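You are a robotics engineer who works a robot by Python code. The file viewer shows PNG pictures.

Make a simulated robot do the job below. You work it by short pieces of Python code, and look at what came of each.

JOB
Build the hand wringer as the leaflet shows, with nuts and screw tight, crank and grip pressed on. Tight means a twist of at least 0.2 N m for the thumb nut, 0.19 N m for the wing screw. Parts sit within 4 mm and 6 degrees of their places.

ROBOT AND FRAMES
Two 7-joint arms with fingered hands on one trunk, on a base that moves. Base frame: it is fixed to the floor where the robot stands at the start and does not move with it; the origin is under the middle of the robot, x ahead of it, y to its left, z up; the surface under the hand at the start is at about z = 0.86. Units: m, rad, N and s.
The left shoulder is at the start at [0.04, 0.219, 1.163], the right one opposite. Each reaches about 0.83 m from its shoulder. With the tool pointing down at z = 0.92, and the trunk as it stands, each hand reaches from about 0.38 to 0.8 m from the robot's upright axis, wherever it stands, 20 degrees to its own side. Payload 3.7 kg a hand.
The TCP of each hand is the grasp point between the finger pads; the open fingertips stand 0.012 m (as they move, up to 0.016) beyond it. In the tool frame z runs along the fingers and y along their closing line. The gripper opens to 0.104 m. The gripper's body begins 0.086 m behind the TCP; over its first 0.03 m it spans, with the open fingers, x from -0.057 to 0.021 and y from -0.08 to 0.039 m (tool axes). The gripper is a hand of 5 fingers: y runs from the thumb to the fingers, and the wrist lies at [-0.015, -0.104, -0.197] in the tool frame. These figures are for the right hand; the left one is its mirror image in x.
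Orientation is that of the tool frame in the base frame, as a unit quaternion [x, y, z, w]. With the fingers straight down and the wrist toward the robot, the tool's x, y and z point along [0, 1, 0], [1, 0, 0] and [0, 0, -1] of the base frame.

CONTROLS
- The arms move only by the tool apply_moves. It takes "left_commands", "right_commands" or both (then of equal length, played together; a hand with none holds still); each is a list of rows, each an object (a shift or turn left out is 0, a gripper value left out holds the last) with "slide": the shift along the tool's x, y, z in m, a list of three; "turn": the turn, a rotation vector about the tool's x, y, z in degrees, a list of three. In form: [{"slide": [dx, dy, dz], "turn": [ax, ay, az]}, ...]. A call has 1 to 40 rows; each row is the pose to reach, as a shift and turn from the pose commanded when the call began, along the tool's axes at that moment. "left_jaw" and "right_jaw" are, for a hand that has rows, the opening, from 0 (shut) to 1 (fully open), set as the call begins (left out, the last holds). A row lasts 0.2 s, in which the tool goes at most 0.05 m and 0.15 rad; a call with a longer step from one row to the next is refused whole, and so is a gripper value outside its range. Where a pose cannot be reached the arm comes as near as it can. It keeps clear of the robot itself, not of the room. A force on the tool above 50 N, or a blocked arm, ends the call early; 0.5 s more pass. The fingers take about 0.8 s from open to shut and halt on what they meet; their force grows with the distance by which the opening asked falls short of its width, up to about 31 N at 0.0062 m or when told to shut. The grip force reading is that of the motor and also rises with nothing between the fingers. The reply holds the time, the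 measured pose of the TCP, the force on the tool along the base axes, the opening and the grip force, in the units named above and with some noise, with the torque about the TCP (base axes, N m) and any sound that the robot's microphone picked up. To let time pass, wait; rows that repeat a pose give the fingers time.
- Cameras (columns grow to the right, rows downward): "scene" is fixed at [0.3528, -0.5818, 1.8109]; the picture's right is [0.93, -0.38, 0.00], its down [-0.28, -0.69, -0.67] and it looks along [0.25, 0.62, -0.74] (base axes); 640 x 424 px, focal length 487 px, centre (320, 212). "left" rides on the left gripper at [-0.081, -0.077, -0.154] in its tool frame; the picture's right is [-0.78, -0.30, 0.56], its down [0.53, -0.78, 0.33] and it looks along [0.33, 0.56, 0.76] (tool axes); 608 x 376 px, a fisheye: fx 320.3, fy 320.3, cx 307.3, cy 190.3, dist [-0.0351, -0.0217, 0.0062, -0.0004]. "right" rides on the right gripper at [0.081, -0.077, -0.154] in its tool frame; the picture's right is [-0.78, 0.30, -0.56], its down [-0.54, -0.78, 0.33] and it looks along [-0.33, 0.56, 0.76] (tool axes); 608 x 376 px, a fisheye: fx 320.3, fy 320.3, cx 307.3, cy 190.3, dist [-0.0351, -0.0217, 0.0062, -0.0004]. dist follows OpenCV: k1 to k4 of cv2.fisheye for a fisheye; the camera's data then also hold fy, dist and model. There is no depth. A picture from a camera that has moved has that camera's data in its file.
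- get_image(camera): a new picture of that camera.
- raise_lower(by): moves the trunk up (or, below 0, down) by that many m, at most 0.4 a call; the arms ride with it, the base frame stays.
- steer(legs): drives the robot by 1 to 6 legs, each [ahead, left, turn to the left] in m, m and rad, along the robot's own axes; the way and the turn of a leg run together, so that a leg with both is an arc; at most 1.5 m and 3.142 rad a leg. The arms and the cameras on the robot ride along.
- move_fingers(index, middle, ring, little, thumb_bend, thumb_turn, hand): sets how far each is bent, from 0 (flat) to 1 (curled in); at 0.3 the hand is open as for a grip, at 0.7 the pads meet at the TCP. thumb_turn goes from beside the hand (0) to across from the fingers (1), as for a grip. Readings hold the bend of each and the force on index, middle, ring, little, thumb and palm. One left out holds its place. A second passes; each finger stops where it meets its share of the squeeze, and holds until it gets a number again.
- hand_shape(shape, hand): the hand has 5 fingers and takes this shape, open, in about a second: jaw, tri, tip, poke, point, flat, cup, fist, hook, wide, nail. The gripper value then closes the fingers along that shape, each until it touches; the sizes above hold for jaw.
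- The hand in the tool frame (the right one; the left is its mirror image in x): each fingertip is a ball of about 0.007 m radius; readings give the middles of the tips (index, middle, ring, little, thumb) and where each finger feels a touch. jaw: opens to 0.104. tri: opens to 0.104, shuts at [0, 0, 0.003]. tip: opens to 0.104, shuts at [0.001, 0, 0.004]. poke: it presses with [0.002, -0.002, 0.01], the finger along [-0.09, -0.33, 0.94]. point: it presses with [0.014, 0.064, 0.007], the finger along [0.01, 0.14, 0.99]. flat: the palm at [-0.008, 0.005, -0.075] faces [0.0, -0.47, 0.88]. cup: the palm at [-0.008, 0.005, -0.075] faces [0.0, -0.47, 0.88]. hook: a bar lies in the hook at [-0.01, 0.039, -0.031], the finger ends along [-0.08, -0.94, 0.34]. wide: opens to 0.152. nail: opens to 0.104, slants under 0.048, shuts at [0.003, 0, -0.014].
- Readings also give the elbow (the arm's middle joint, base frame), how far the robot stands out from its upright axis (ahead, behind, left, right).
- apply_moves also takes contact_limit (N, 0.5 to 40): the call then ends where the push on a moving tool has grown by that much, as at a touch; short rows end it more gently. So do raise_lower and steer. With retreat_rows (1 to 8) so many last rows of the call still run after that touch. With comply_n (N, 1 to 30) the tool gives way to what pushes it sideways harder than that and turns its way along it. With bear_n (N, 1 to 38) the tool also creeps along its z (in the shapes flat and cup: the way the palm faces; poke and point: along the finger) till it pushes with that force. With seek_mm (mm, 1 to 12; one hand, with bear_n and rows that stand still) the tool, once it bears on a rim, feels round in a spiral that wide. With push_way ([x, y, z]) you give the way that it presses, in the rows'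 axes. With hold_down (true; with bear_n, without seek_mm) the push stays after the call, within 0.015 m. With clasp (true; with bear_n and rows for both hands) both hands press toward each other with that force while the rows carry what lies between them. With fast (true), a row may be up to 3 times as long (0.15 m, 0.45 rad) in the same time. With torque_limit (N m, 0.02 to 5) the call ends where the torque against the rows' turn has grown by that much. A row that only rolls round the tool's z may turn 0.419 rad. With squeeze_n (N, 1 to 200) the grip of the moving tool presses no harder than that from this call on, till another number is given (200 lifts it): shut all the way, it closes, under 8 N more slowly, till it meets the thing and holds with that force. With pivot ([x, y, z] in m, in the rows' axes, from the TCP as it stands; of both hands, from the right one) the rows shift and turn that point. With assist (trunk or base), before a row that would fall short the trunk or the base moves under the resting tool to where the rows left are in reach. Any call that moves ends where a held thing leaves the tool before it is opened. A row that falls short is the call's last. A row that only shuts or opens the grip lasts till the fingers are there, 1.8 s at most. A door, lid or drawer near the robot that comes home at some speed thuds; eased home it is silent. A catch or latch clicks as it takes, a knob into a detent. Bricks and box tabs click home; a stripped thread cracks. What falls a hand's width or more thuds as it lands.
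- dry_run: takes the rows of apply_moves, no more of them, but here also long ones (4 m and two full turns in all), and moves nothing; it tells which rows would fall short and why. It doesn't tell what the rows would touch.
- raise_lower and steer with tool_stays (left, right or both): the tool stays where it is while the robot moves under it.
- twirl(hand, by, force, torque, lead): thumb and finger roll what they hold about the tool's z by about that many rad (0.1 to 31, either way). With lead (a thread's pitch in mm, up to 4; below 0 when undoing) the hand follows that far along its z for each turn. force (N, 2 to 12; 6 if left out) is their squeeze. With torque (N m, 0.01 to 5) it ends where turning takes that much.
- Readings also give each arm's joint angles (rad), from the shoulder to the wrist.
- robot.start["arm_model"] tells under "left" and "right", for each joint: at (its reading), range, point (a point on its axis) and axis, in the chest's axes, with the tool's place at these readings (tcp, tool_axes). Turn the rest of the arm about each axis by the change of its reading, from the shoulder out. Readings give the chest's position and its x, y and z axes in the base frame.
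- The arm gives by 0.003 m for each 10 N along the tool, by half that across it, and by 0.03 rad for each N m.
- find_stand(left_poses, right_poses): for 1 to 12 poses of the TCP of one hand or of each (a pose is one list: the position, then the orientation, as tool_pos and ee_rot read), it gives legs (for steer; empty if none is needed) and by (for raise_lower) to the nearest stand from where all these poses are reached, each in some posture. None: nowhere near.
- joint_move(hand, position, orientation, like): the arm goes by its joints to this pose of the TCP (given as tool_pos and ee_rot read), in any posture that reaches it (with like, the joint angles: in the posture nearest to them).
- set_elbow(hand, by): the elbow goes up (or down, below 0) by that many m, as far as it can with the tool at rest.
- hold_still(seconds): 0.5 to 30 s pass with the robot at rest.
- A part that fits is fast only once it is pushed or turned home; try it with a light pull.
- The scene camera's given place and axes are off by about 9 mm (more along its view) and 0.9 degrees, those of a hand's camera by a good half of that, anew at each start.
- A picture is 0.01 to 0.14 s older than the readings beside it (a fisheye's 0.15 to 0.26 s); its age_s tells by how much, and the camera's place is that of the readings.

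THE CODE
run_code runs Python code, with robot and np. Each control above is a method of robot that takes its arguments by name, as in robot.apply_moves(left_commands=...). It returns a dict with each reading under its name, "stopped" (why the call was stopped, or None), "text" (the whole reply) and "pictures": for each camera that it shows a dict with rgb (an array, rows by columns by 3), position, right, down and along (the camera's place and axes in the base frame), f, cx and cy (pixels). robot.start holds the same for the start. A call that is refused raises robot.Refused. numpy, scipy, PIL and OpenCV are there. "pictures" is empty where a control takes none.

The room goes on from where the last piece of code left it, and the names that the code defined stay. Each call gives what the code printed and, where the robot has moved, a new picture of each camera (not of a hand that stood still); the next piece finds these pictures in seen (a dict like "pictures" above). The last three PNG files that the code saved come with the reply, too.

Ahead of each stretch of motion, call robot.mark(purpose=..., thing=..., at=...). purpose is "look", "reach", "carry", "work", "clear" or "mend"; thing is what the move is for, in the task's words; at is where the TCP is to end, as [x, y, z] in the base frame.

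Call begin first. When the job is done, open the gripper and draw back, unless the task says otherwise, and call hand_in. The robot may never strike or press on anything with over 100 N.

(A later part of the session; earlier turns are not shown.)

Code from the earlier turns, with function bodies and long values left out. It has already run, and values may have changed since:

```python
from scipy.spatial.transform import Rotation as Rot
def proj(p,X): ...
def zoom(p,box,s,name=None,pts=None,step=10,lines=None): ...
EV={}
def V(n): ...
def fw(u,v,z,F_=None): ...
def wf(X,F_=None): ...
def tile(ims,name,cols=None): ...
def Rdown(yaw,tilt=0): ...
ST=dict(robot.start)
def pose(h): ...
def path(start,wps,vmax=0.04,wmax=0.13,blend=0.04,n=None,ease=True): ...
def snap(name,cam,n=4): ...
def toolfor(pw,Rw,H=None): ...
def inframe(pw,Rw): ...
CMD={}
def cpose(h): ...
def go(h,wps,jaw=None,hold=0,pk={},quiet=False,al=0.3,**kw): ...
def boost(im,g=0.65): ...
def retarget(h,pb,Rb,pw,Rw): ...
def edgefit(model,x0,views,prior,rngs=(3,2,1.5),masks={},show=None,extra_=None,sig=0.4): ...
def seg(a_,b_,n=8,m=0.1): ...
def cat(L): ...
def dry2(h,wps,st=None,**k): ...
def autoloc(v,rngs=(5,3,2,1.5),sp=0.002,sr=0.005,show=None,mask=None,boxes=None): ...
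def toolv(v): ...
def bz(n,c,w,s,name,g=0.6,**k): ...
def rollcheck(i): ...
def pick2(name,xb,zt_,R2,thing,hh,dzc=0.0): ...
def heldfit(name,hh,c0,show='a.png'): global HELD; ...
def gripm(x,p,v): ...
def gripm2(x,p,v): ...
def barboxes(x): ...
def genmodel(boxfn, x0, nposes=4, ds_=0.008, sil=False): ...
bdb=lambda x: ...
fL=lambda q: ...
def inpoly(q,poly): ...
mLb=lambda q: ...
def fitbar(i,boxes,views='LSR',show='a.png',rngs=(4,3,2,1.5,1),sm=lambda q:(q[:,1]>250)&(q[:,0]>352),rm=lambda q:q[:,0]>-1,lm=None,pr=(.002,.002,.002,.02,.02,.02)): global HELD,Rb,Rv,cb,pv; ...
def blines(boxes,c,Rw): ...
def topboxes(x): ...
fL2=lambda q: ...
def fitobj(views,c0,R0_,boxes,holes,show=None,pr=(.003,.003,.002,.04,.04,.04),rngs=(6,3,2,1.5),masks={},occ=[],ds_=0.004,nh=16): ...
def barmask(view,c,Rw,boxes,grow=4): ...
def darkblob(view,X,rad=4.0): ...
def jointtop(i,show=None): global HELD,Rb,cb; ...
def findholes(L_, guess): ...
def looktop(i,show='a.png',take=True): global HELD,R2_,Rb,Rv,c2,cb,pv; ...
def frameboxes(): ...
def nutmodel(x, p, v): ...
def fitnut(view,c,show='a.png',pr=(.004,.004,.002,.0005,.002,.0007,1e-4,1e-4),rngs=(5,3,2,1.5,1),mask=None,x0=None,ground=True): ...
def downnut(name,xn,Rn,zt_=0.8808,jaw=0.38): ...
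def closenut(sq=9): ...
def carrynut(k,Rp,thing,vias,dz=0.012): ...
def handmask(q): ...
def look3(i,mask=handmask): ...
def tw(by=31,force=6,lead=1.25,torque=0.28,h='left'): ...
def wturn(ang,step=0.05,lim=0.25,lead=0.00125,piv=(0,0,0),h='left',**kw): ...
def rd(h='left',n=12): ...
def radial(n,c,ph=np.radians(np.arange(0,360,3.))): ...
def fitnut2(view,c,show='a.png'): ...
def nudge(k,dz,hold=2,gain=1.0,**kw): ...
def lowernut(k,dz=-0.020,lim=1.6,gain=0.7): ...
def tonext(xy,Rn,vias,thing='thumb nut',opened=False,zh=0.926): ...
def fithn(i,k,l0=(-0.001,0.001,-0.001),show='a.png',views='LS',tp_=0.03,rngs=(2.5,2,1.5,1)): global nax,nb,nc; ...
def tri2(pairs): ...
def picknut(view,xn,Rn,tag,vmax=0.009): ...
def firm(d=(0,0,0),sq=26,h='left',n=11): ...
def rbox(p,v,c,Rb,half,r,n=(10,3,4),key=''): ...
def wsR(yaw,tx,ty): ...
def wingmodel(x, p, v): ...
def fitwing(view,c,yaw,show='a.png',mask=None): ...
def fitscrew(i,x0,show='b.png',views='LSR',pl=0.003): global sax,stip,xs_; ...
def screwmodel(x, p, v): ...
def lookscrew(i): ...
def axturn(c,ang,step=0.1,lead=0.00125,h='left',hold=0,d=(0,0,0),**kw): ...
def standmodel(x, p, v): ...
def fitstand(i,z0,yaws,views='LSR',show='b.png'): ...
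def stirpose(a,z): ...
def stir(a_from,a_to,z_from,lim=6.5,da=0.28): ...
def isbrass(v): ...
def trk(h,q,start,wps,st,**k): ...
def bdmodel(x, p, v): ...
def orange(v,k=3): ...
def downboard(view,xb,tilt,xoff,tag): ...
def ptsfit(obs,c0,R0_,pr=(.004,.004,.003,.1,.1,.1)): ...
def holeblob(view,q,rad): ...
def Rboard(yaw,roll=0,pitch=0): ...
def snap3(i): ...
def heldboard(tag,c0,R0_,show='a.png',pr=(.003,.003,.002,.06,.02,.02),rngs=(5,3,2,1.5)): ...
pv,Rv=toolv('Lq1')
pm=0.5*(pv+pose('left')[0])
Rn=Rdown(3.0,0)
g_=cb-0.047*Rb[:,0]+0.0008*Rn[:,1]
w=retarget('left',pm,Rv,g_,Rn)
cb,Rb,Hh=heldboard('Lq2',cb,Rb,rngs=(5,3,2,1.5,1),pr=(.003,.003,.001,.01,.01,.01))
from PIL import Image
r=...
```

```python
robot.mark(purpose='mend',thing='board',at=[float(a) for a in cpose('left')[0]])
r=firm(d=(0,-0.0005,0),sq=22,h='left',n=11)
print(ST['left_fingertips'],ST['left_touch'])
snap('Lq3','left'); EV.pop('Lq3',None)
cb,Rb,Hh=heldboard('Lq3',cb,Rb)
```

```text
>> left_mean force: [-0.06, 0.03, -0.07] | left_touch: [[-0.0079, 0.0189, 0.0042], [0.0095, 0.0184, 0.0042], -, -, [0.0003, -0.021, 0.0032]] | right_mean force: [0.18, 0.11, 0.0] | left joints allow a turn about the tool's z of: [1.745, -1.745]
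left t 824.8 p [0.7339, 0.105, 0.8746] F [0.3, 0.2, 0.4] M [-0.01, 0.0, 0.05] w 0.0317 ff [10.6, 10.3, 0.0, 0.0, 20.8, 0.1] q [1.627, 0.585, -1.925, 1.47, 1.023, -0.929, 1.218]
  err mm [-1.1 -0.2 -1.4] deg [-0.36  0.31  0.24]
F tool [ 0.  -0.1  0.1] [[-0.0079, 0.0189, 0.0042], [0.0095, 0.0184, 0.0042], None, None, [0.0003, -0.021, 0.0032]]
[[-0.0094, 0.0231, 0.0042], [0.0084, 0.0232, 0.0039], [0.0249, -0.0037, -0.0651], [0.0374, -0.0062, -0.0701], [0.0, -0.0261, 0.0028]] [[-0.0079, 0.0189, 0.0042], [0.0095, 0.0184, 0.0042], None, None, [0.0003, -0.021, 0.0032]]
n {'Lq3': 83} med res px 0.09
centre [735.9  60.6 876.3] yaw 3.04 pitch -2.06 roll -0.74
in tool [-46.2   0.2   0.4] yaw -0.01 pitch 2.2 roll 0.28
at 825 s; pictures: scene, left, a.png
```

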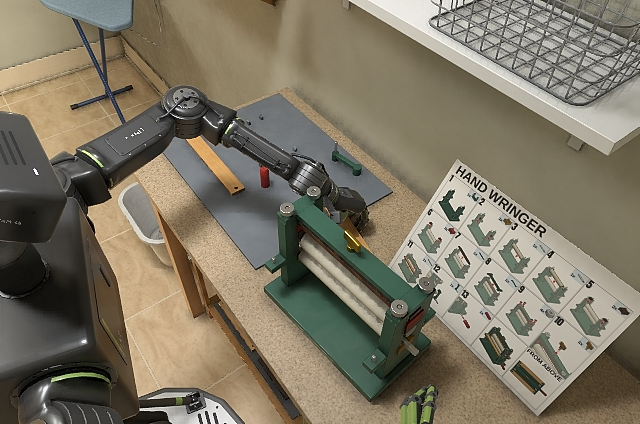

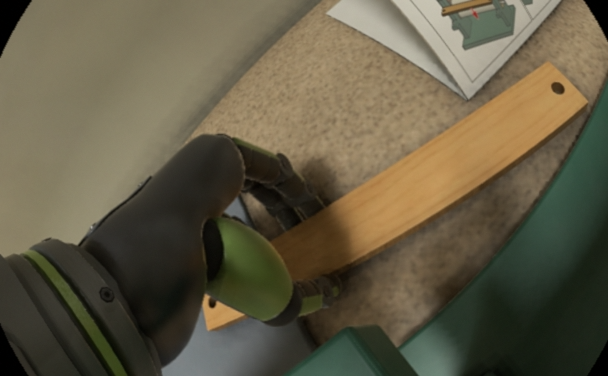

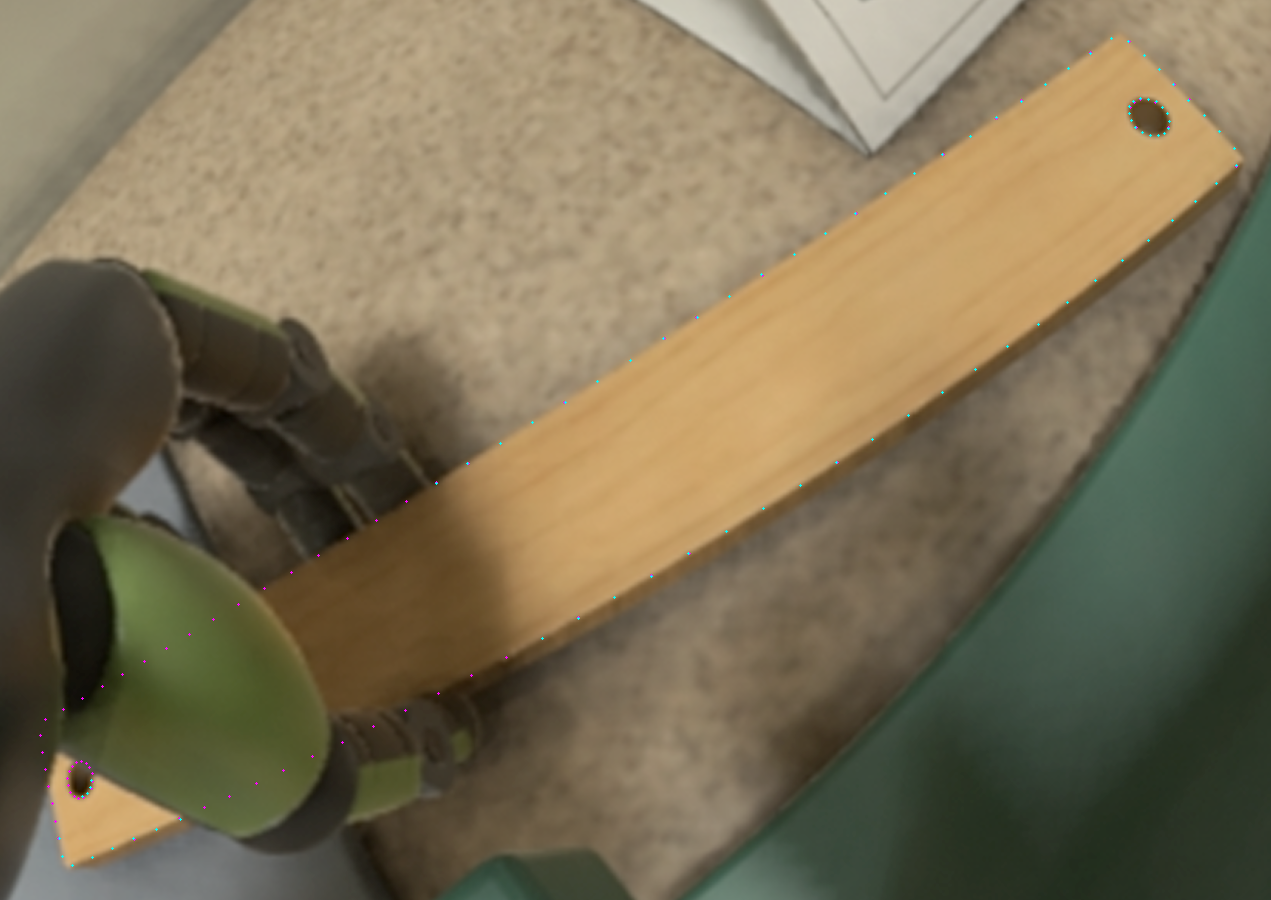

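```python
HB=Hh
p,R=cpose('left')
robot.mark(purpose='carry',thing='board',at=[float(p[0]+0.003),float(p[1]+0.003),0.93])
r=go('left',[(p+[0.001,0.001,0.015],R),(p+[0.003,0.003,0.055],R)],pk=dict(vmax=0.01),hold=2,al=0)
print(ST['left_touch'])
def expect(tag,H_):
    pv,Rv=toolv(tag); return pv+Rv@H_['p'],Rv@H_['R']
snap('Lq4','left'); EV.pop('Lq4',None)
cb,Rb,Hh=heldboard('Lq4',*expect('Lq4',HB),rngs=(8,5,3,2,1.5),pr=(.003,.003,.002,.06,.06,.02))
```

```text
>> left_mean force: [-0.52, 0.07, -0.91] | left_touch: [[-0.0087, 0.019, 0.0044], [0.0093, 0.0188, 0.0044], -, -, [-0.0011, -0.0209, 0.0025]] | right_mean force: [-0.24, 0.13, 0.01] | left joints allow a turn about the tool's z of: [1.745, -1.745]
left t 826.7 p [0.7375, 0.1106, 0.931] F [0.4, -0.1, -0.3] M [0.03, 0.01, -0.02] w 0.0314 ff [10.3, 10.5, 0.0, 0.1, 20.8, 0.0] q [1.73, 0.607, -1.897, 1.491, 1.136, -0.998, 1.134]
  err mm [-0.5  2.4 -0. ] deg [-0.2   0.31  0.24]
[[-0.0087, 0.019, 0.0044], [0.0093, 0.0188, 0.0044], None, None, [-0.0011, -0.0209, 0.0025]]
n {'Lq4': 75} med res px 0.09
centre [740.1  65.  928.7] yaw 3.37 pitch -5.07 roll -1.36
in tool [-45.4   0.    2. ] yaw 0.25 pitch 5.12 roll 0.98
at 827 s; pictures: scene, left, a.png
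```

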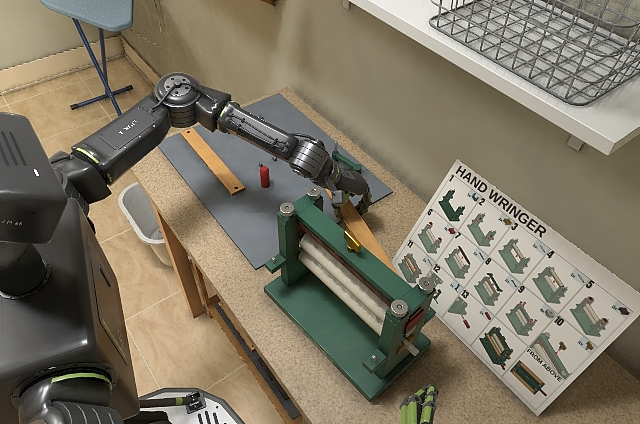

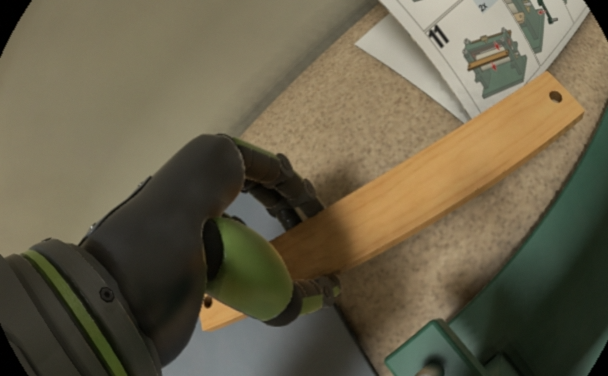

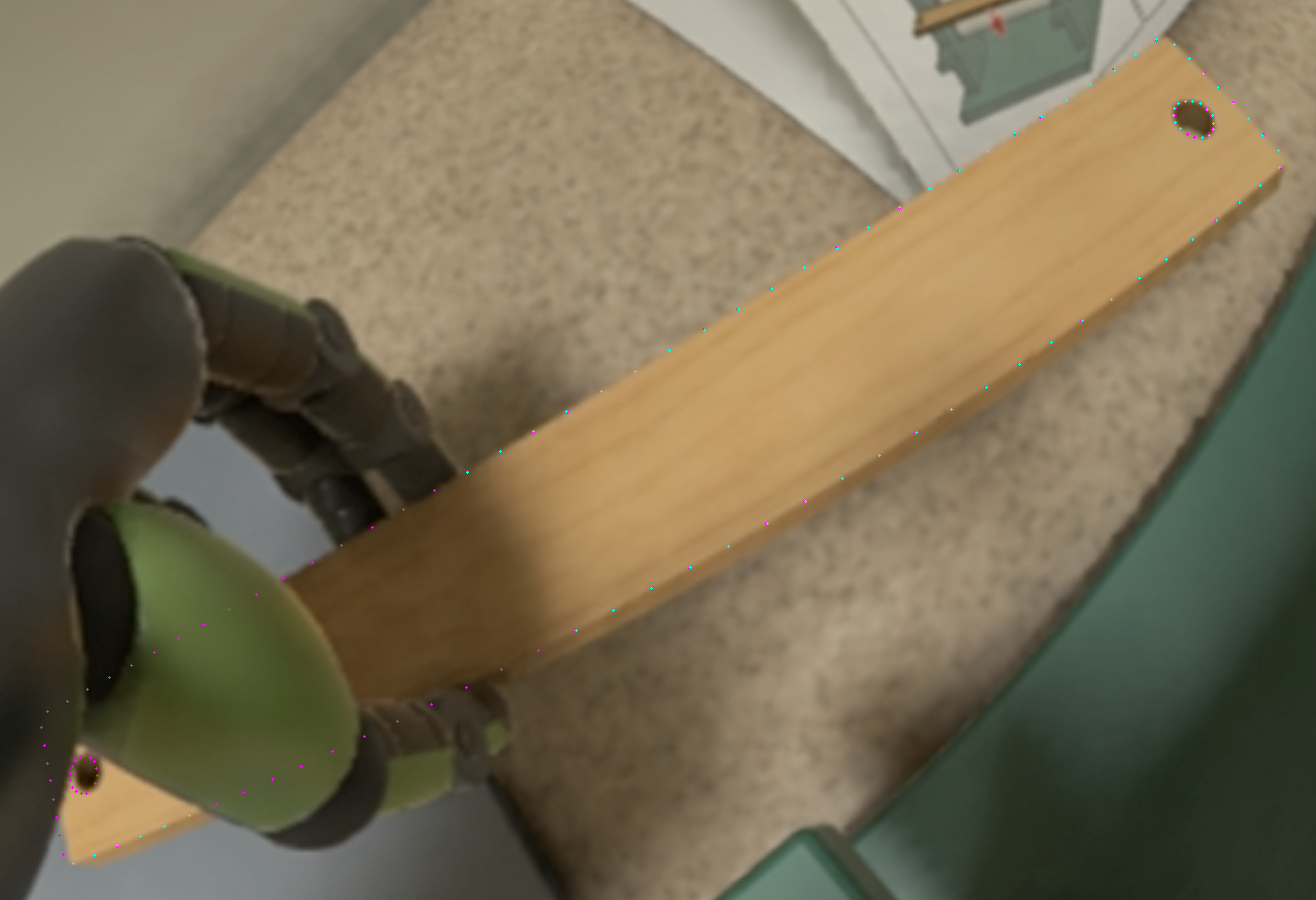

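```python
import time
time.sleep(1.0)
snap('Lq5','left'); EV.pop('Lq5',None)
cb,Rb,Hh=heldboard('Lq5',*expect('Lq5',Hh),rngs=(8,5,3,2,1.5),pr=(.003,.003,.002,.06,.06,.02))
print(ST['clock'],ST['left_fingertips'],ST['left_touch'],ST['left_finger forces'])
```

```text
n {'Lq5': 75} med res px 0.09
centre [740.2  64.9 928.4] yaw 3.36 pitch -5.04 roll -1.21
in tool [-45.6   0.1   2.2] yaw 0.25 pitch 5.1 roll 0.83
826.7 [[-0.0094, 0.0231, 0.0042], [0.0084, 0.0232, 0.0039], [0.0249, -0.0037, -0.0651], [0.0374, -0.0062, -0.0701], [-0.0015, -0.0256, 0.0032]] [[-0.0087, 0.019, 0.0044], [0.0093, 0.0188, 0.0044], None, None, [-0.0011, -0.0209, 0.0025]] [10.3, 10.5, 0.0, 0.1, 20.8, 0.0]
at 827 s; pictures: a.png
```

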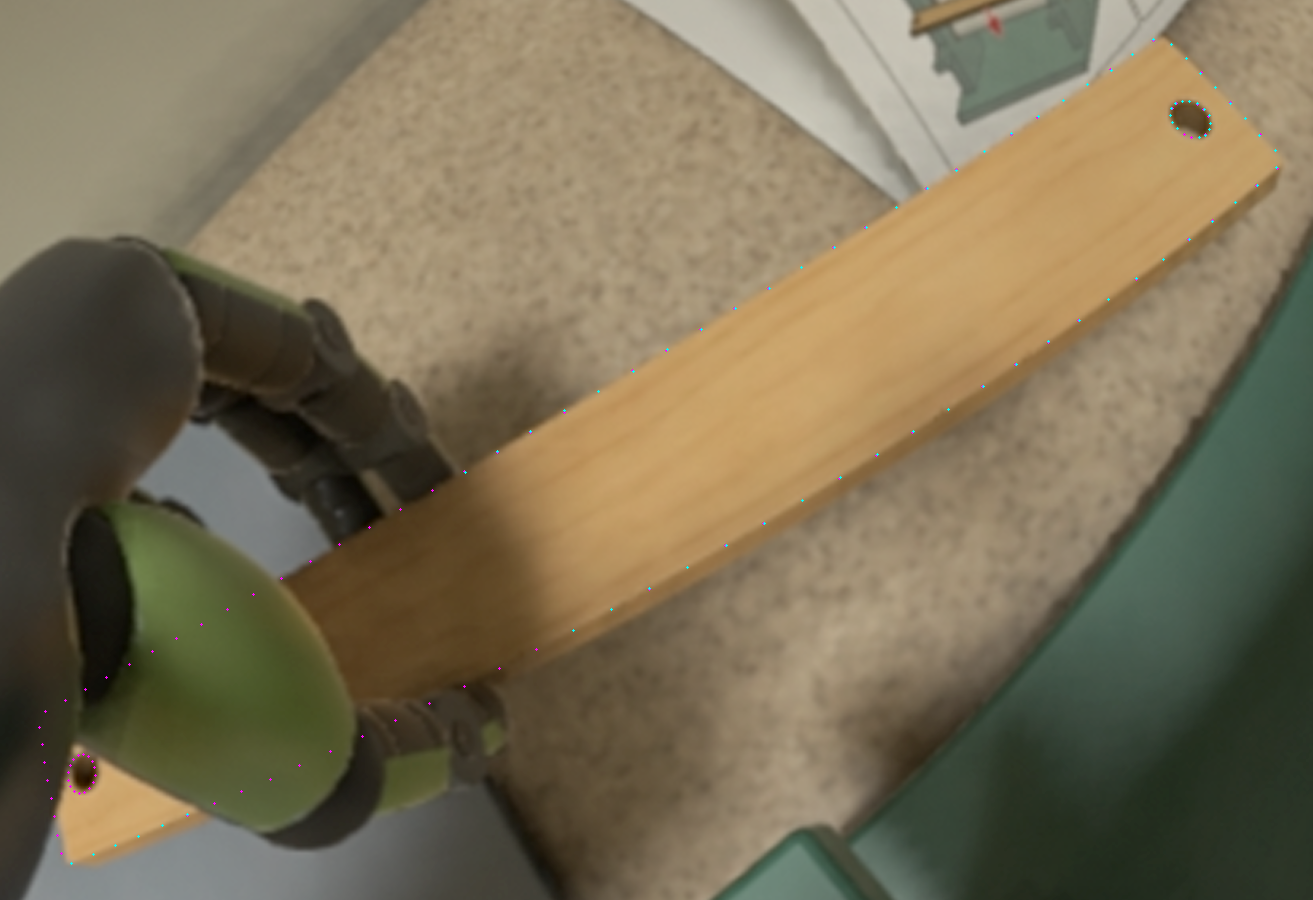

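```python
def fboxes():
    B={}
    B['base']=((-163,-88,862),(163,88,882.8))
    for s,n in((-1,'L'),(1,'R')):
        a,b=sorted((s*128,s*151.6))
        B['post'+n]=((a,-48.2,880),(b,48.2,1107))
        B['nuts'+n]=((s*139.8-15,-51,1107),(s*139.8+15,51,1122))
        B['brk'+n]=((a,-86.5,972),(b,86.5,984.3))
        for t in(-1,1): B['pin'+n+str(t)]=((s*139.8-4,t*70.8-4,984),(s*139.8+4,t*70.8+4,997))
    B['top']=((-140,-20,1090),(140,20,1107))
    B['wood']=((-150,-13,1060),(150,13,1085))
    B['wing']=((-27,-10,1107),(27,10,1140))
    return B
FB=fboxes()
def fdist(P):
    P=np.atleast_2d(P); Q=np.array([wf(x) for x in P])*1000; out={}
    for n,(a,b) in FB.items():
        d=np.maximum(np.maximum(np.array(a)-Q,Q-np.array(b)),0); out[n]=np.linalg.norm(d,axis=1)
    for n,zc in(('lo',978.5),('up',1023)):
        rr=np.maximum(np.hypot(Q[:,1],Q[:,2]-zc)-22.5,0); out[n]=np.hypot(rr,np.maximum(np.abs(Q[:,0])-126,0))
    return out
def handsph(h='left'):
    L=[]
    for x in(-0.009,0.009):
        L+=[(x,0.026,0.004,0.007),(x,0.035,-0.012,0.008),(x,0.042,-0.035,0.009),(x,0.036,-0.06,0.011),(x,0.028,-0.09,0.012)]
    L+=[(0.027,0.03,-0.06,0.011),(0.045,0.025,-0.07,0.011),(0.03,0.028,-0.09,0.012),(0.046,0.025,-0.09,0.012)]
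    L+=[(0,-0.027,0.003,0.007),(0,-0.036,-0.015,0.009),(0,-0.04,-0.035,0.011),(0,-0.034,-0.055,0.018),(0,-0.032,-0.075,0.02),(0.003,-0.03,-0.095,0.022)]
    fa=np.array([0.0,-0.47,0.88]); fa=np.array([0,0.66,0.75]); c=np.array([0.015,-0.053,-0.139]); e1=np.array([1.,0,0]); e2=np.cross(fa,e1)
    for t in np.linspace(0,2*np.pi,12,endpoint=False): L.append((*(c+0.032*(np.cos(t)*e1+np.sin(t)*e2)),0.005))
    L+=[(0.015,-0.104,-0.197,0.044),(0.015,-0.078,-0.168,0.038),(-0.081,-0.077,-0.154,0.017),(-0.05,-0.077,-0.16,0.015)]
    L=np.array(L)
    if h=='right': L[:,0]*=-1
    return L
HS=handsph()
def bpts(c,Rw):
    return np.array([c+Rw@np.array([a,b,z]) for a in np.linspace(-0.1518,0.1518,41) for b in(-0.0199,0.0199) for z in(0,-0.0105)])
def clear(p,R,H_=None,S_=None):
    S_=HS if S_ is None else S_
    D=fdist(p+S_[:,:3]@R.T); best=sorted((round(float((d-S_[:,3]*1000).min()),1),n,int((d-S_[:,3]*1000).argmin())) for n,d in D.items())[:2]
    o='hand %s'%best
    if H_:
        D=fdist(bpts(p+R@H_['p'],R@H_['R'])); o+=' board %s'%sorted((round(float(d.min()),1),n) for n,d in D.items())[:2]
    return o
HB=Hh
print(clear(*cpose('left'),HB))
for roll in(-6,-8,-10,-12):
    w=toolfor(fw(0,0.0708,1.001),Rboard(19,roll,0),HB); print(roll,clear(*w))
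roll=-9
wps=[toolfor(np.array([0.743,0.068,1.0]),Rboard(4,-2,-3),HB),toolfor(fw(-0.105,0.150,1.05),Rboard(10,-6,-1),HB),toolfor(fw(-0.02,0.115,1.04),Rboard(19,roll,0),HB),toolfor(fw(0,0.080,1.020),Rboard(19,roll,0),HB)]
ps=path(cpose('left'),wps,vmax=0.012,wmax=0.04)
for p,R in ps[::2]+[ps[-1]]: print(np.round(wf(p)*1000),clear(p,R,HB))
print(dry2('left',wps,vmax=0.012,wmax=0.04))
```

```text
hand [(16.7, 'nutsL', 32), (20.6, 'postL', 34)] board [(26.9, 'base'), (71.3, 'brkL')]
-6 hand [(3.4, 'up', 16), (7.3, 'top', 19)]
-8 hand [(5.1, 'up', 16), (10.6, 'top', 19)]
-10 hand [(6.0, 'up', 15), (13.1, 'top', 18)]
-12 hand [(6.6, 'up', 15), (15.4, 'top', 18)]
[-165.  176.  938.] hand [(19.1, 'nutsL', 32), (20.9, 'postL', 34)] board [(33.9, 'base'), (67.4, 'brkL')]
[-166.  177.  961.] hand [(18.3, 'nutsL', 34), (23.5, 'postL', 34)] board [(58.8, 'base'), (58.8, 'brkL')]
[-167.  178.  984.] hand [(24.3, 'nutsL', 34), (36.0, 'postL', 34)] board [(57.4, 'brkL'), (71.2, 'pinL1')]
[-165.  175. 1006.] hand [(40.4, 'nutsL', 34), (54.6, 'postL', 34)] board [(57.1, 'brkL'), (69.3, 'pinL1')]
[-158.  167. 1027.] hand [(59.2, 'nutsL', 28), (62.1, 'brkL', 14)] board [(62.3, 'brkL'), (68.7, 'pinL1')]
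[-145.  156. 1041.] hand [(59.1, 'nutsL', 28), (61.2, 'postL', 16)] board [(67.3, 'brkL'), (69.0, 'pinL1')]
[-130.  147. 1045.] hand [(50.7, 'nutsL', 17), (52.2, 'postL', 16)] board [(66.4, 'pinL1'), (66.9, 'brkL')]
[-110.  137. 1044.] hand [(41.7, 'nutsL', 17), (43.8, 'postL', 16)] board [(59.6, 'pinL1'), (61.9, 'brkL')]
[ -90.  127. 1041.] hand [(39.4, 'nutsL', 17), (43.0, 'postL', 17)] board [(50.6, 'pinL1'), (52.6, 'pinR1')]
[ -74.  116. 1037.] hand [(38.9, 'nutsL', 30), (46.7, 'postL', 17)] board [(40.6, 'pinL1'), (41.7, 'pinR1')]
[ -57.   99. 1029.] hand [(35.1, 'top', 17), (36.6, 'nutsL', 31)] board [(26.9, 'pinL1'), (26.9, 'pinR1')]
[ -47.   83. 1020.] hand [(20.7, 'top', 17), (20.8, 'up', 15)] board [(13.7, 'postL'), (13.7, 'postR')]
[ -46.   80. 1018.] hand [(17.2, 'up', 15), (18.2, 'top', 17)] board [(10.5, 'postL'), (10.5, 'postR')]
every row is in reach
at 827 s; pictures: scene
```

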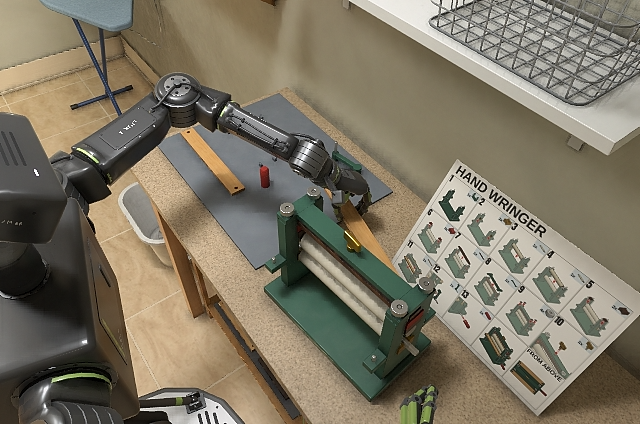

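```python
wps=[toolfor(np.array([0.743,0.068,1.0]),Rboard(4,-2,-3),HB),toolfor(fw(-0.105,0.150,1.05),Rboard(10,-6,-1),HB),toolfor(fw(-0.02,0.115,1.045),Rboard(19,roll,0),HB),toolfor(fw(0,0.088,1.032),Rboard(19,roll,0),HB)]
robot.mark(purpose='carry',thing='board',at=[float(a) for a in wps[-1][0]])
r=go('left',wps,pk=dict(vmax=0.014,wmax=0.045),hold=3,al=0,contact_limit=4)
print(ST['left_touch'])
snap3('q6')
cb,Rb,Hh=heldboard('Lq6',*expect('Lq6',HB),rngs=(8,5,3,2,1.5),pr=(.003,.003,.002,.06,.06,.02))
```

```text
>> left_mean force: [0.28, -0.14, -0.76] | left_touch: [[-0.0086, 0.0188, 0.0038], [0.0094, 0.0185, 0.004], -, -, [0.0014, -0.0206, 0.0024]] | right_mean force: [-0.19, -0.21, -0.24] | left joints allow a turn about the tool's z of: [2.094, -1.222]
left t 837.3 p [0.6919, -0.0332, 1.0279] F [-0.4, -0.4, -1.1] M [0.01, 0.0, 0.02] w 0.0313 ff [10.6, 11.6, 0.1, 0.0, 22.1, 0.1] q [1.897, 0.281, -1.789, 1.403, 1.405, -1.358, 1.51]
  err mm [-1.6 -0.2 -2.3] deg [-0.19 -0.01  0.  ]
[[-0.0086, 0.0188, 0.0038], [0.0094, 0.0185, 0.004], None, None, [0.0014, -0.0206, 0.0024]]
n {'Lq6': 70} med res px 0.1
centre [ 707.6  -75.  1031.9] yaw 17.88 pitch 0.27 roll -8.32
in tool [-45.2  -0.6   2.7] yaw -0.85 pitch 5.17 roll 0.2
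at 837 s; pictures: scene, left, a.png
```

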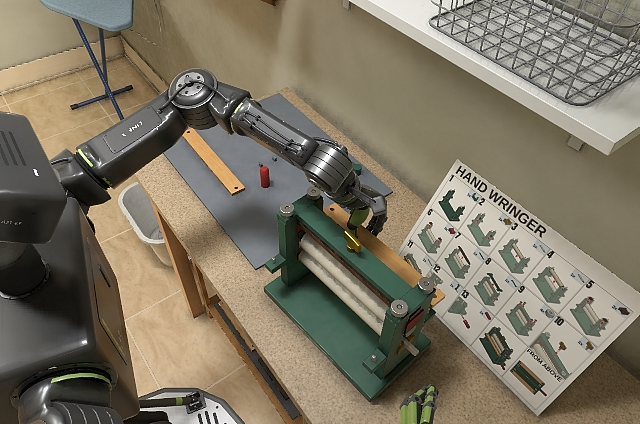

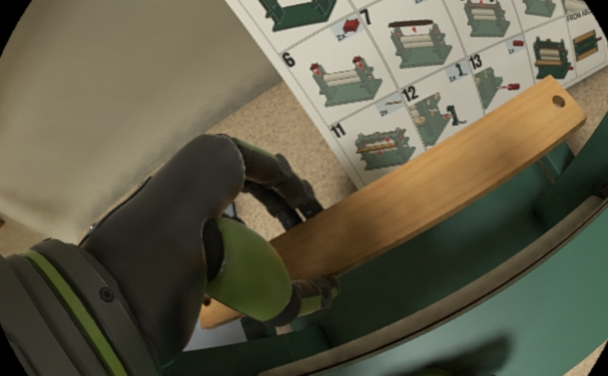

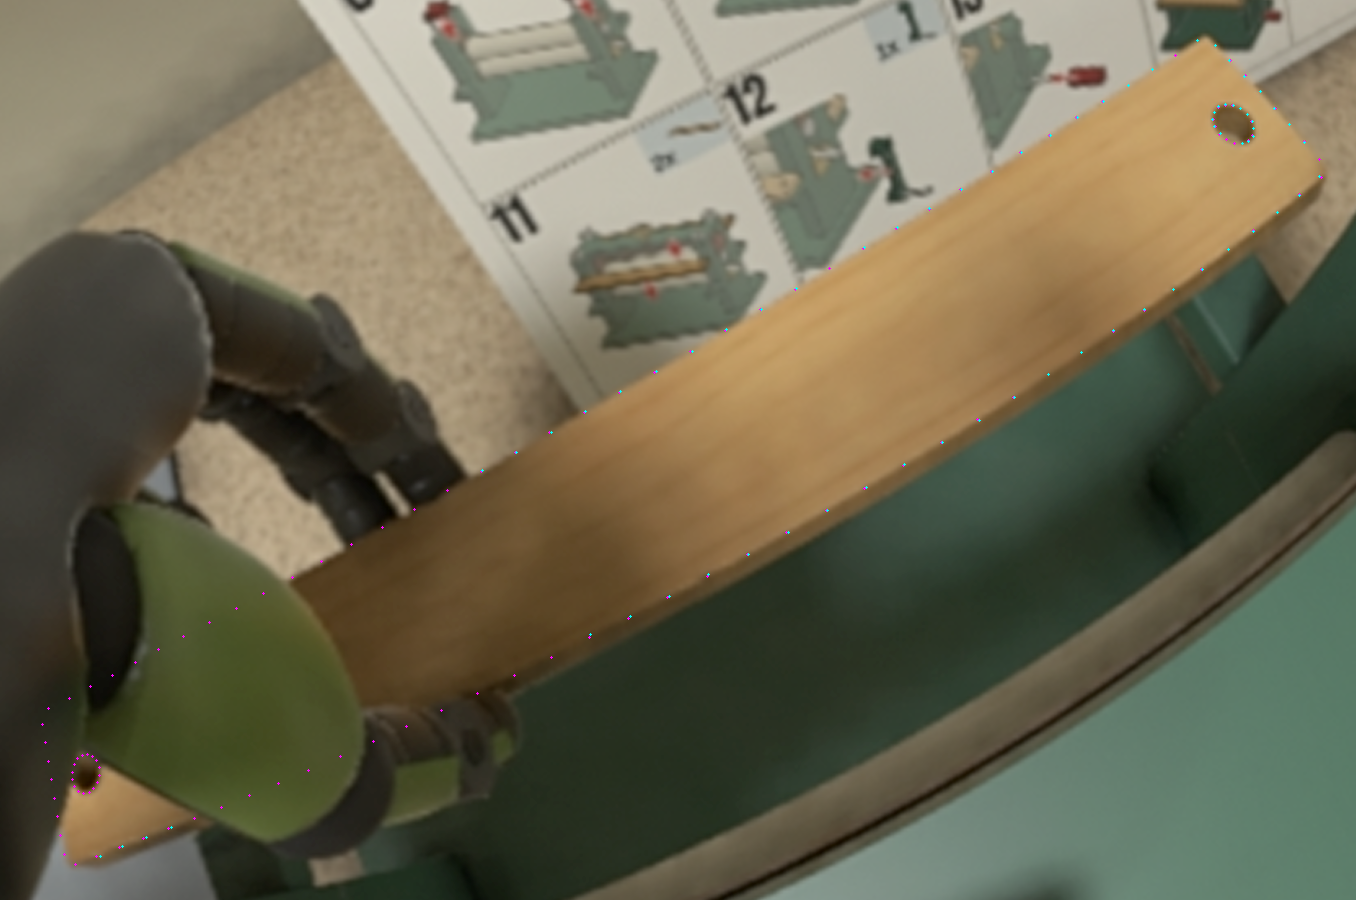

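```python
def blines(c,Rw,holes=True):
    u_,v_,w_=Rw.T; hl,hw=0.1518,0.0199; C=[c+a*hl*u_+b*hw*v_ for a,b in((-1,-1),(1,-1),(1,1),(-1,1))]
    L=[(C[i],C[(i+1)%4]) for i in range(4)]+[(C[i]-0.0105*w_,C[(i+1)%4]-0.0105*w_) for i in range(4)]
    for s in(-1,1):
        t=np.linspace(0,2*np.pi,9); P_=[c+s*0.1398*u_+0.0047*(np.cos(a)*u_+np.sin(a)*v_) for a in t]; L+=[(P_[i],P_[i+1]) for i in range(8)]
    return L
def pinlines(sv):
    L=[]
    for s in(-1,1):
        L.append((fw(s*0.1398,sv*0.0708,0.9843),fw(s*0.1398,sv*0.0708,0.997)))
        C=[fw(s*0.1398+a*0.0118,sv*b,0.9843) for a,b in((-1,0.0482),(1,0.0482),(1,0.0865),(-1,0.0865))]; L+=[(C[i],C[(i+1)%4]) for i in range(4)]
    return L
inframe(cb,Rb)
autoloc('Rq6',show='b.png'); autoloc('Lq6',mask=handmask,show='c.png')
ims=[]
for n,c,w,s in(('Sq6',fw(0.14,0.08,1.01),25,9),('Rq6',fw(0.14,0.08,1.01),38,6),('Sq6',fw(-0.14,0.08,1.01),25,9),('Sq6',fw(0.0,0.08,1.03),50,4.5)):
    vv=dict(V(n)); vv['rgb']=boost(vv['rgb'],0.7); q=proj(vv,c[None])[0]
    ims.append(zoom(vv,(int(q[0]-w),int(q[1]-w),int(q[0]+w),int(q[1]+w)),s,lines=blines(cb,Rb)+pinlines(1)))
tile(ims,'a.png',2)
```

```text
in frame mm [  -1.3   87.5 1031.9] rot u,v,z deg [-8.3 -0.2 -1.1]
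Rq6 n 103 EV mm [ 0.4  1.  -0.8] deg [ 0.18 -0.11  0.08] med px 0.2
Lq6 n 32 EV mm [-0.2 -0.9 -0.8] deg [-0.14  0.38  0.81] med px 0.24
at 837 s; pictures: b.png, c.png, a.png
```

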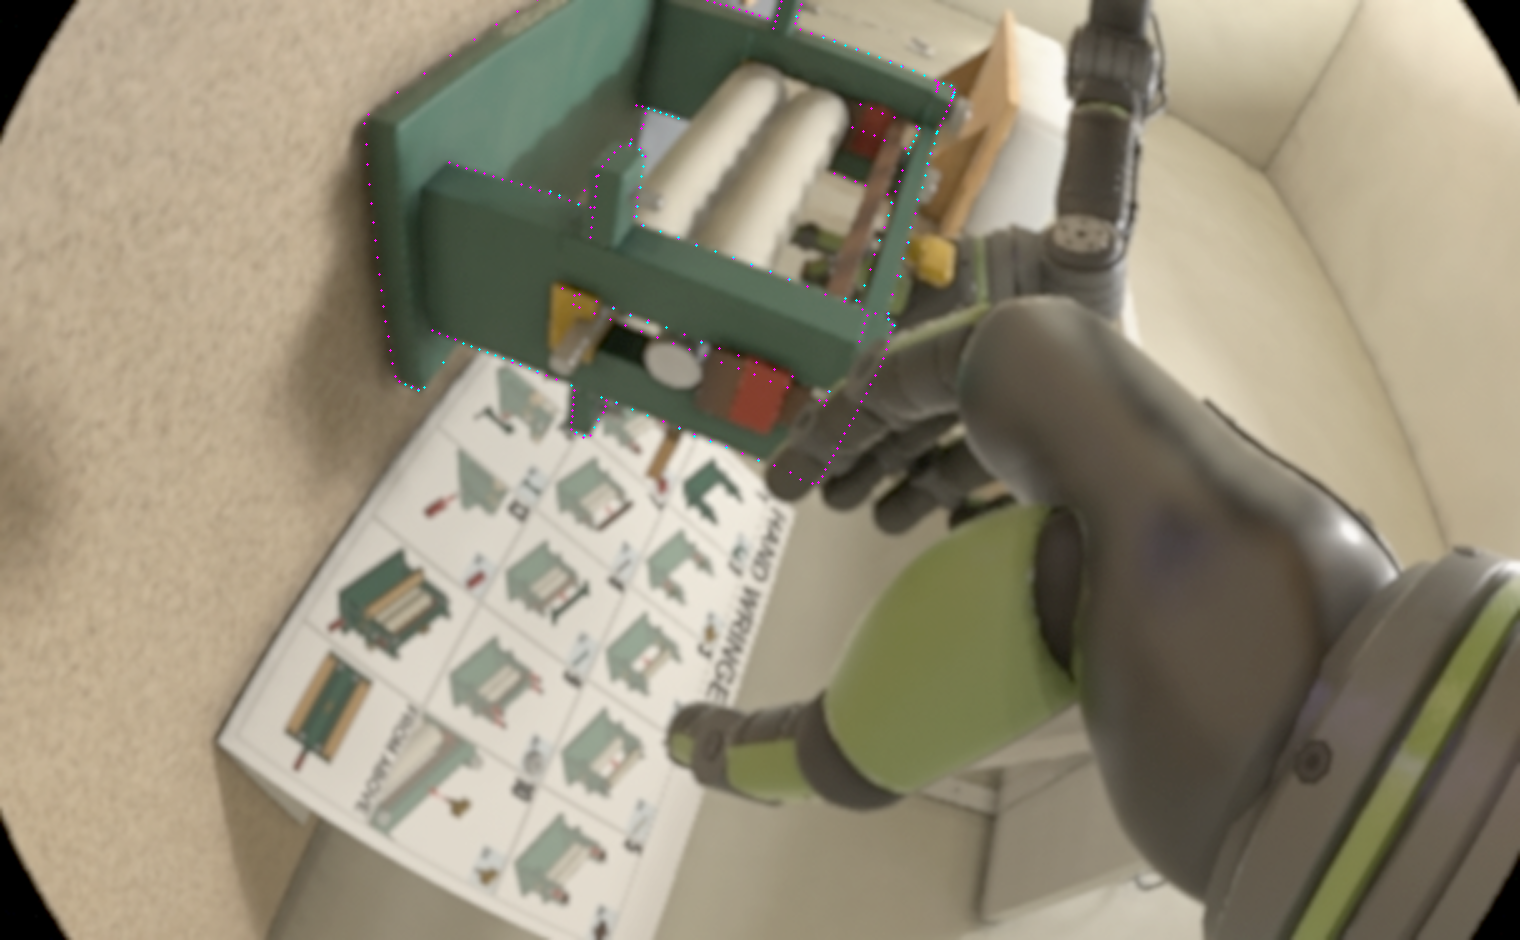

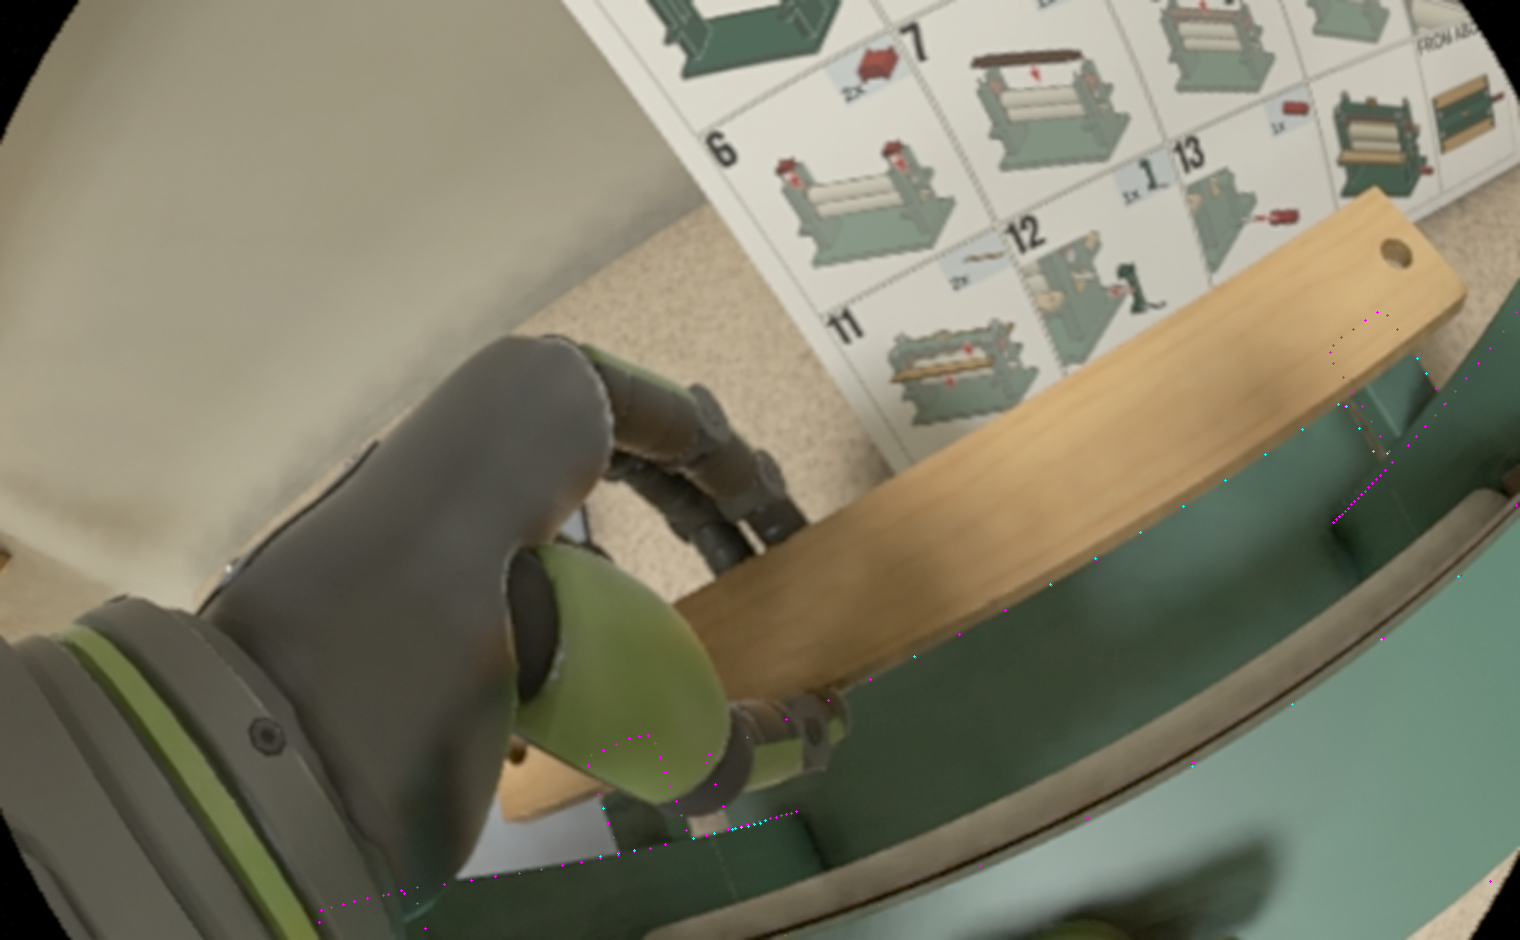

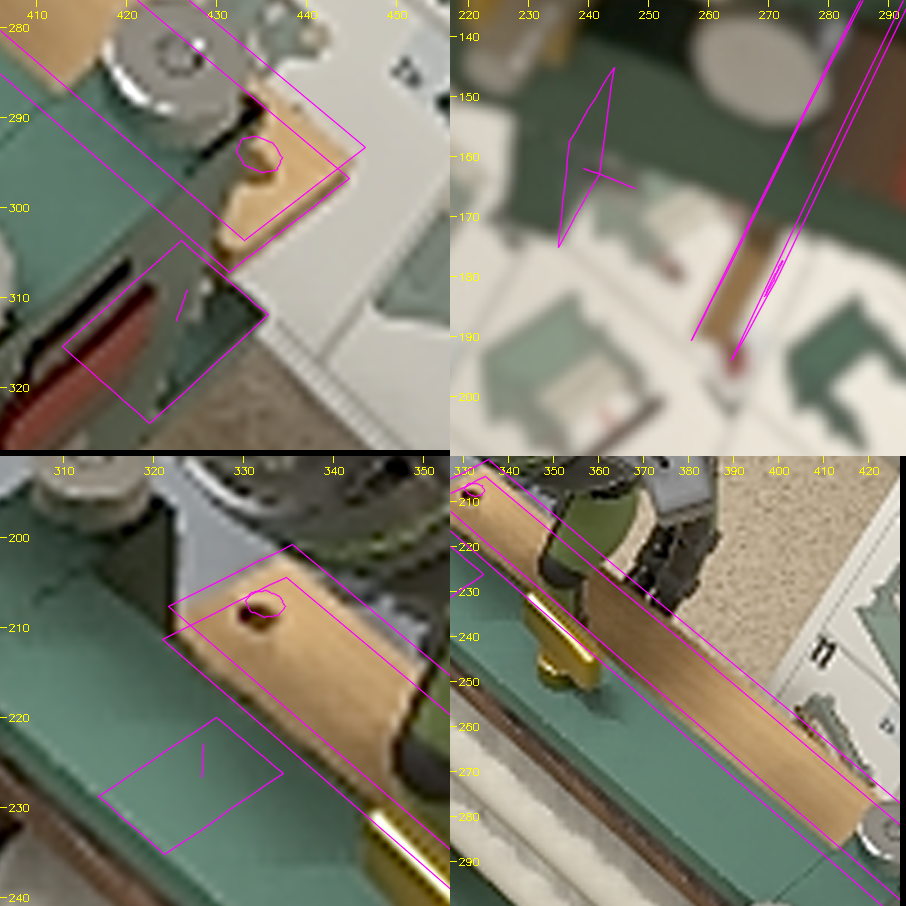

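```python
def visible(P3,cam,extraB=()):
    # occlusion by frame boxes
    Q=np.array([wf(x) for x in P3])*1000; C=wf(cam)*1000; ok=np.ones(len(Q),bool)
    for n,(a,b) in list(FB.items())+list(extraB):
        if n.startswith('pin'): continue
        a=np.array(a)-1.5; b=np.array(b)+1.5; d=C-Q
        t0=(a-Q)/d; t1=(b-Q)/d; lo=np.minimum(t0,t1).max(1); hi=np.maximum(t0,t1).min(1)
        ok&=~((hi>np.maximum(lo,0.002))&(lo<1))
    return ok
def boardmulti(tags,c0,R0_,show='a.png',pr=(.004,.004,.004,.03,.03,.03),rngs=(3,2,1.5),th=0.0105):
    pf=lambda x:(c0+x[:3],R0_@Rot.from_rotvec(x[3:]).as_matrix()); KEEP={}
    def m(x,p,v):
        c,Rw=pf(x); u_,v_,w_=Rw.T; L=[]; hl,hw,rh=0.1518,0.0199,0.0047; cam=p['position']; top=(cam-c)@w_>0
        for s in(-1,1):
            side=(cam-c)@v_*s>hw; dz=(-th if side and top else (0 if top or side else -th))
            L.append(seg(c-hl*u_+s*hw*v_+dz*w_,c+hl*u_+s*hw*v_+dz*w_,40,0.01))
            if v[0]=='L' and side: L.append(seg(c-hl*u_+s*hw*v_,c+hl*u_+s*hw*v_,40,0.01))
            end=(cam-c)@u_*s>hl; dz=(-th if end and top else 0)
            L.append(seg(c+s*hl*u_-hw*v_+dz*w_,c+s*hl*u_+hw*v_+dz*w_,8,0.12))
            if end and v[0]=='R':
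                L.append(seg(c+s*hl*u_-hw*v_,c+s*hl*u_+hw*v_,8,0.12)); L.append(seg(c+s*hl*u_+hw*v_,c+s*hl*u_+hw*v_-th*w_,4,0.2)); L.append(seg(c+s*hl*u_-hw*v_,c+s*hl*u_-hw*v_-th*w_,4,0.2))
            if v[0]!='R':
                t=np.linspace(0,2*np.pi,12,endpoint=False)[:,None]; L.append((c+s*0.1398*u_+rh*(np.cos(t)*u_+np.sin(t)*v_),-np.sin(t)*u_+np.cos(t)*v_))
        P3,T3=cat(L)
        if v not in KEEP:
            k=visible(P3,cam)
            if v[0]=='R': k&=(P3-c)@u_>0.14
            KEEP[v]=k
        return P3[KEEP[v]],T3[KEEP[v]]
    masks={}
    for t in tags:
        om=orange(t,2); masks[t]=(lambda q,om=om:om(q)&handmask(q)) if t[0]=='L' else om
    x=edgefit(m,np.zeros(6),tags,pr,rngs=rngs,show=show,masks=masks); c,Rw=pf(x); inframe(c,Rw)
    print('  holes',np.round(wf(c-0.1398*Rw[:,0])*1000,1),np.round(wf(c+0.1398*Rw[:,0])*1000,1)); return c,Rw
c1,R1=heldboard('Lq6',cb,Rb)[:2]; inframe(c1,R1)
c2,R2=boardmulti(['Sq6','Rq6'],c1,R1,show='b.png')
c3,R3=boardmulti(['Lq6','Sq6','Rq6'],c1,R1,show='c.png')
```

```text
n {'Lq6': 70} med res px 0.11
centre [ 705.6  -75.6 1030.9] yaw 18.68 pitch 0.31 roll -8.8
in tool [-45.   -0.7   2.6] yaw -0.86 pitch 5.15 roll 0.28
  in frame mm [  -1.3   85.4 1030.9] rot u,v,z deg [-8.8 -0.3 -0.3]
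n {'Sq6': 65, 'Rq6': 22} med res px 0.12
  in frame mm [  -1.1   85.  1029.5] rot u,v,z deg [-8.1 -0.4 -1.2]
  holes [-140.9   88.  1028.4] [ 138.6   82.1 1030.6]
n {'Lq6': 97, 'Sq6': 56, 'Rq6': 15} med res px 0.22
  in frame mm [  -0.3   85.9 1029.6] rot u,v,z deg [-7.8 -0.2 -0.3]
  holes [-140.1   86.6 1029.2] [ 139.5   85.1 1030.1]
at 837 s; pictures: a.png, b.png, c.png
```

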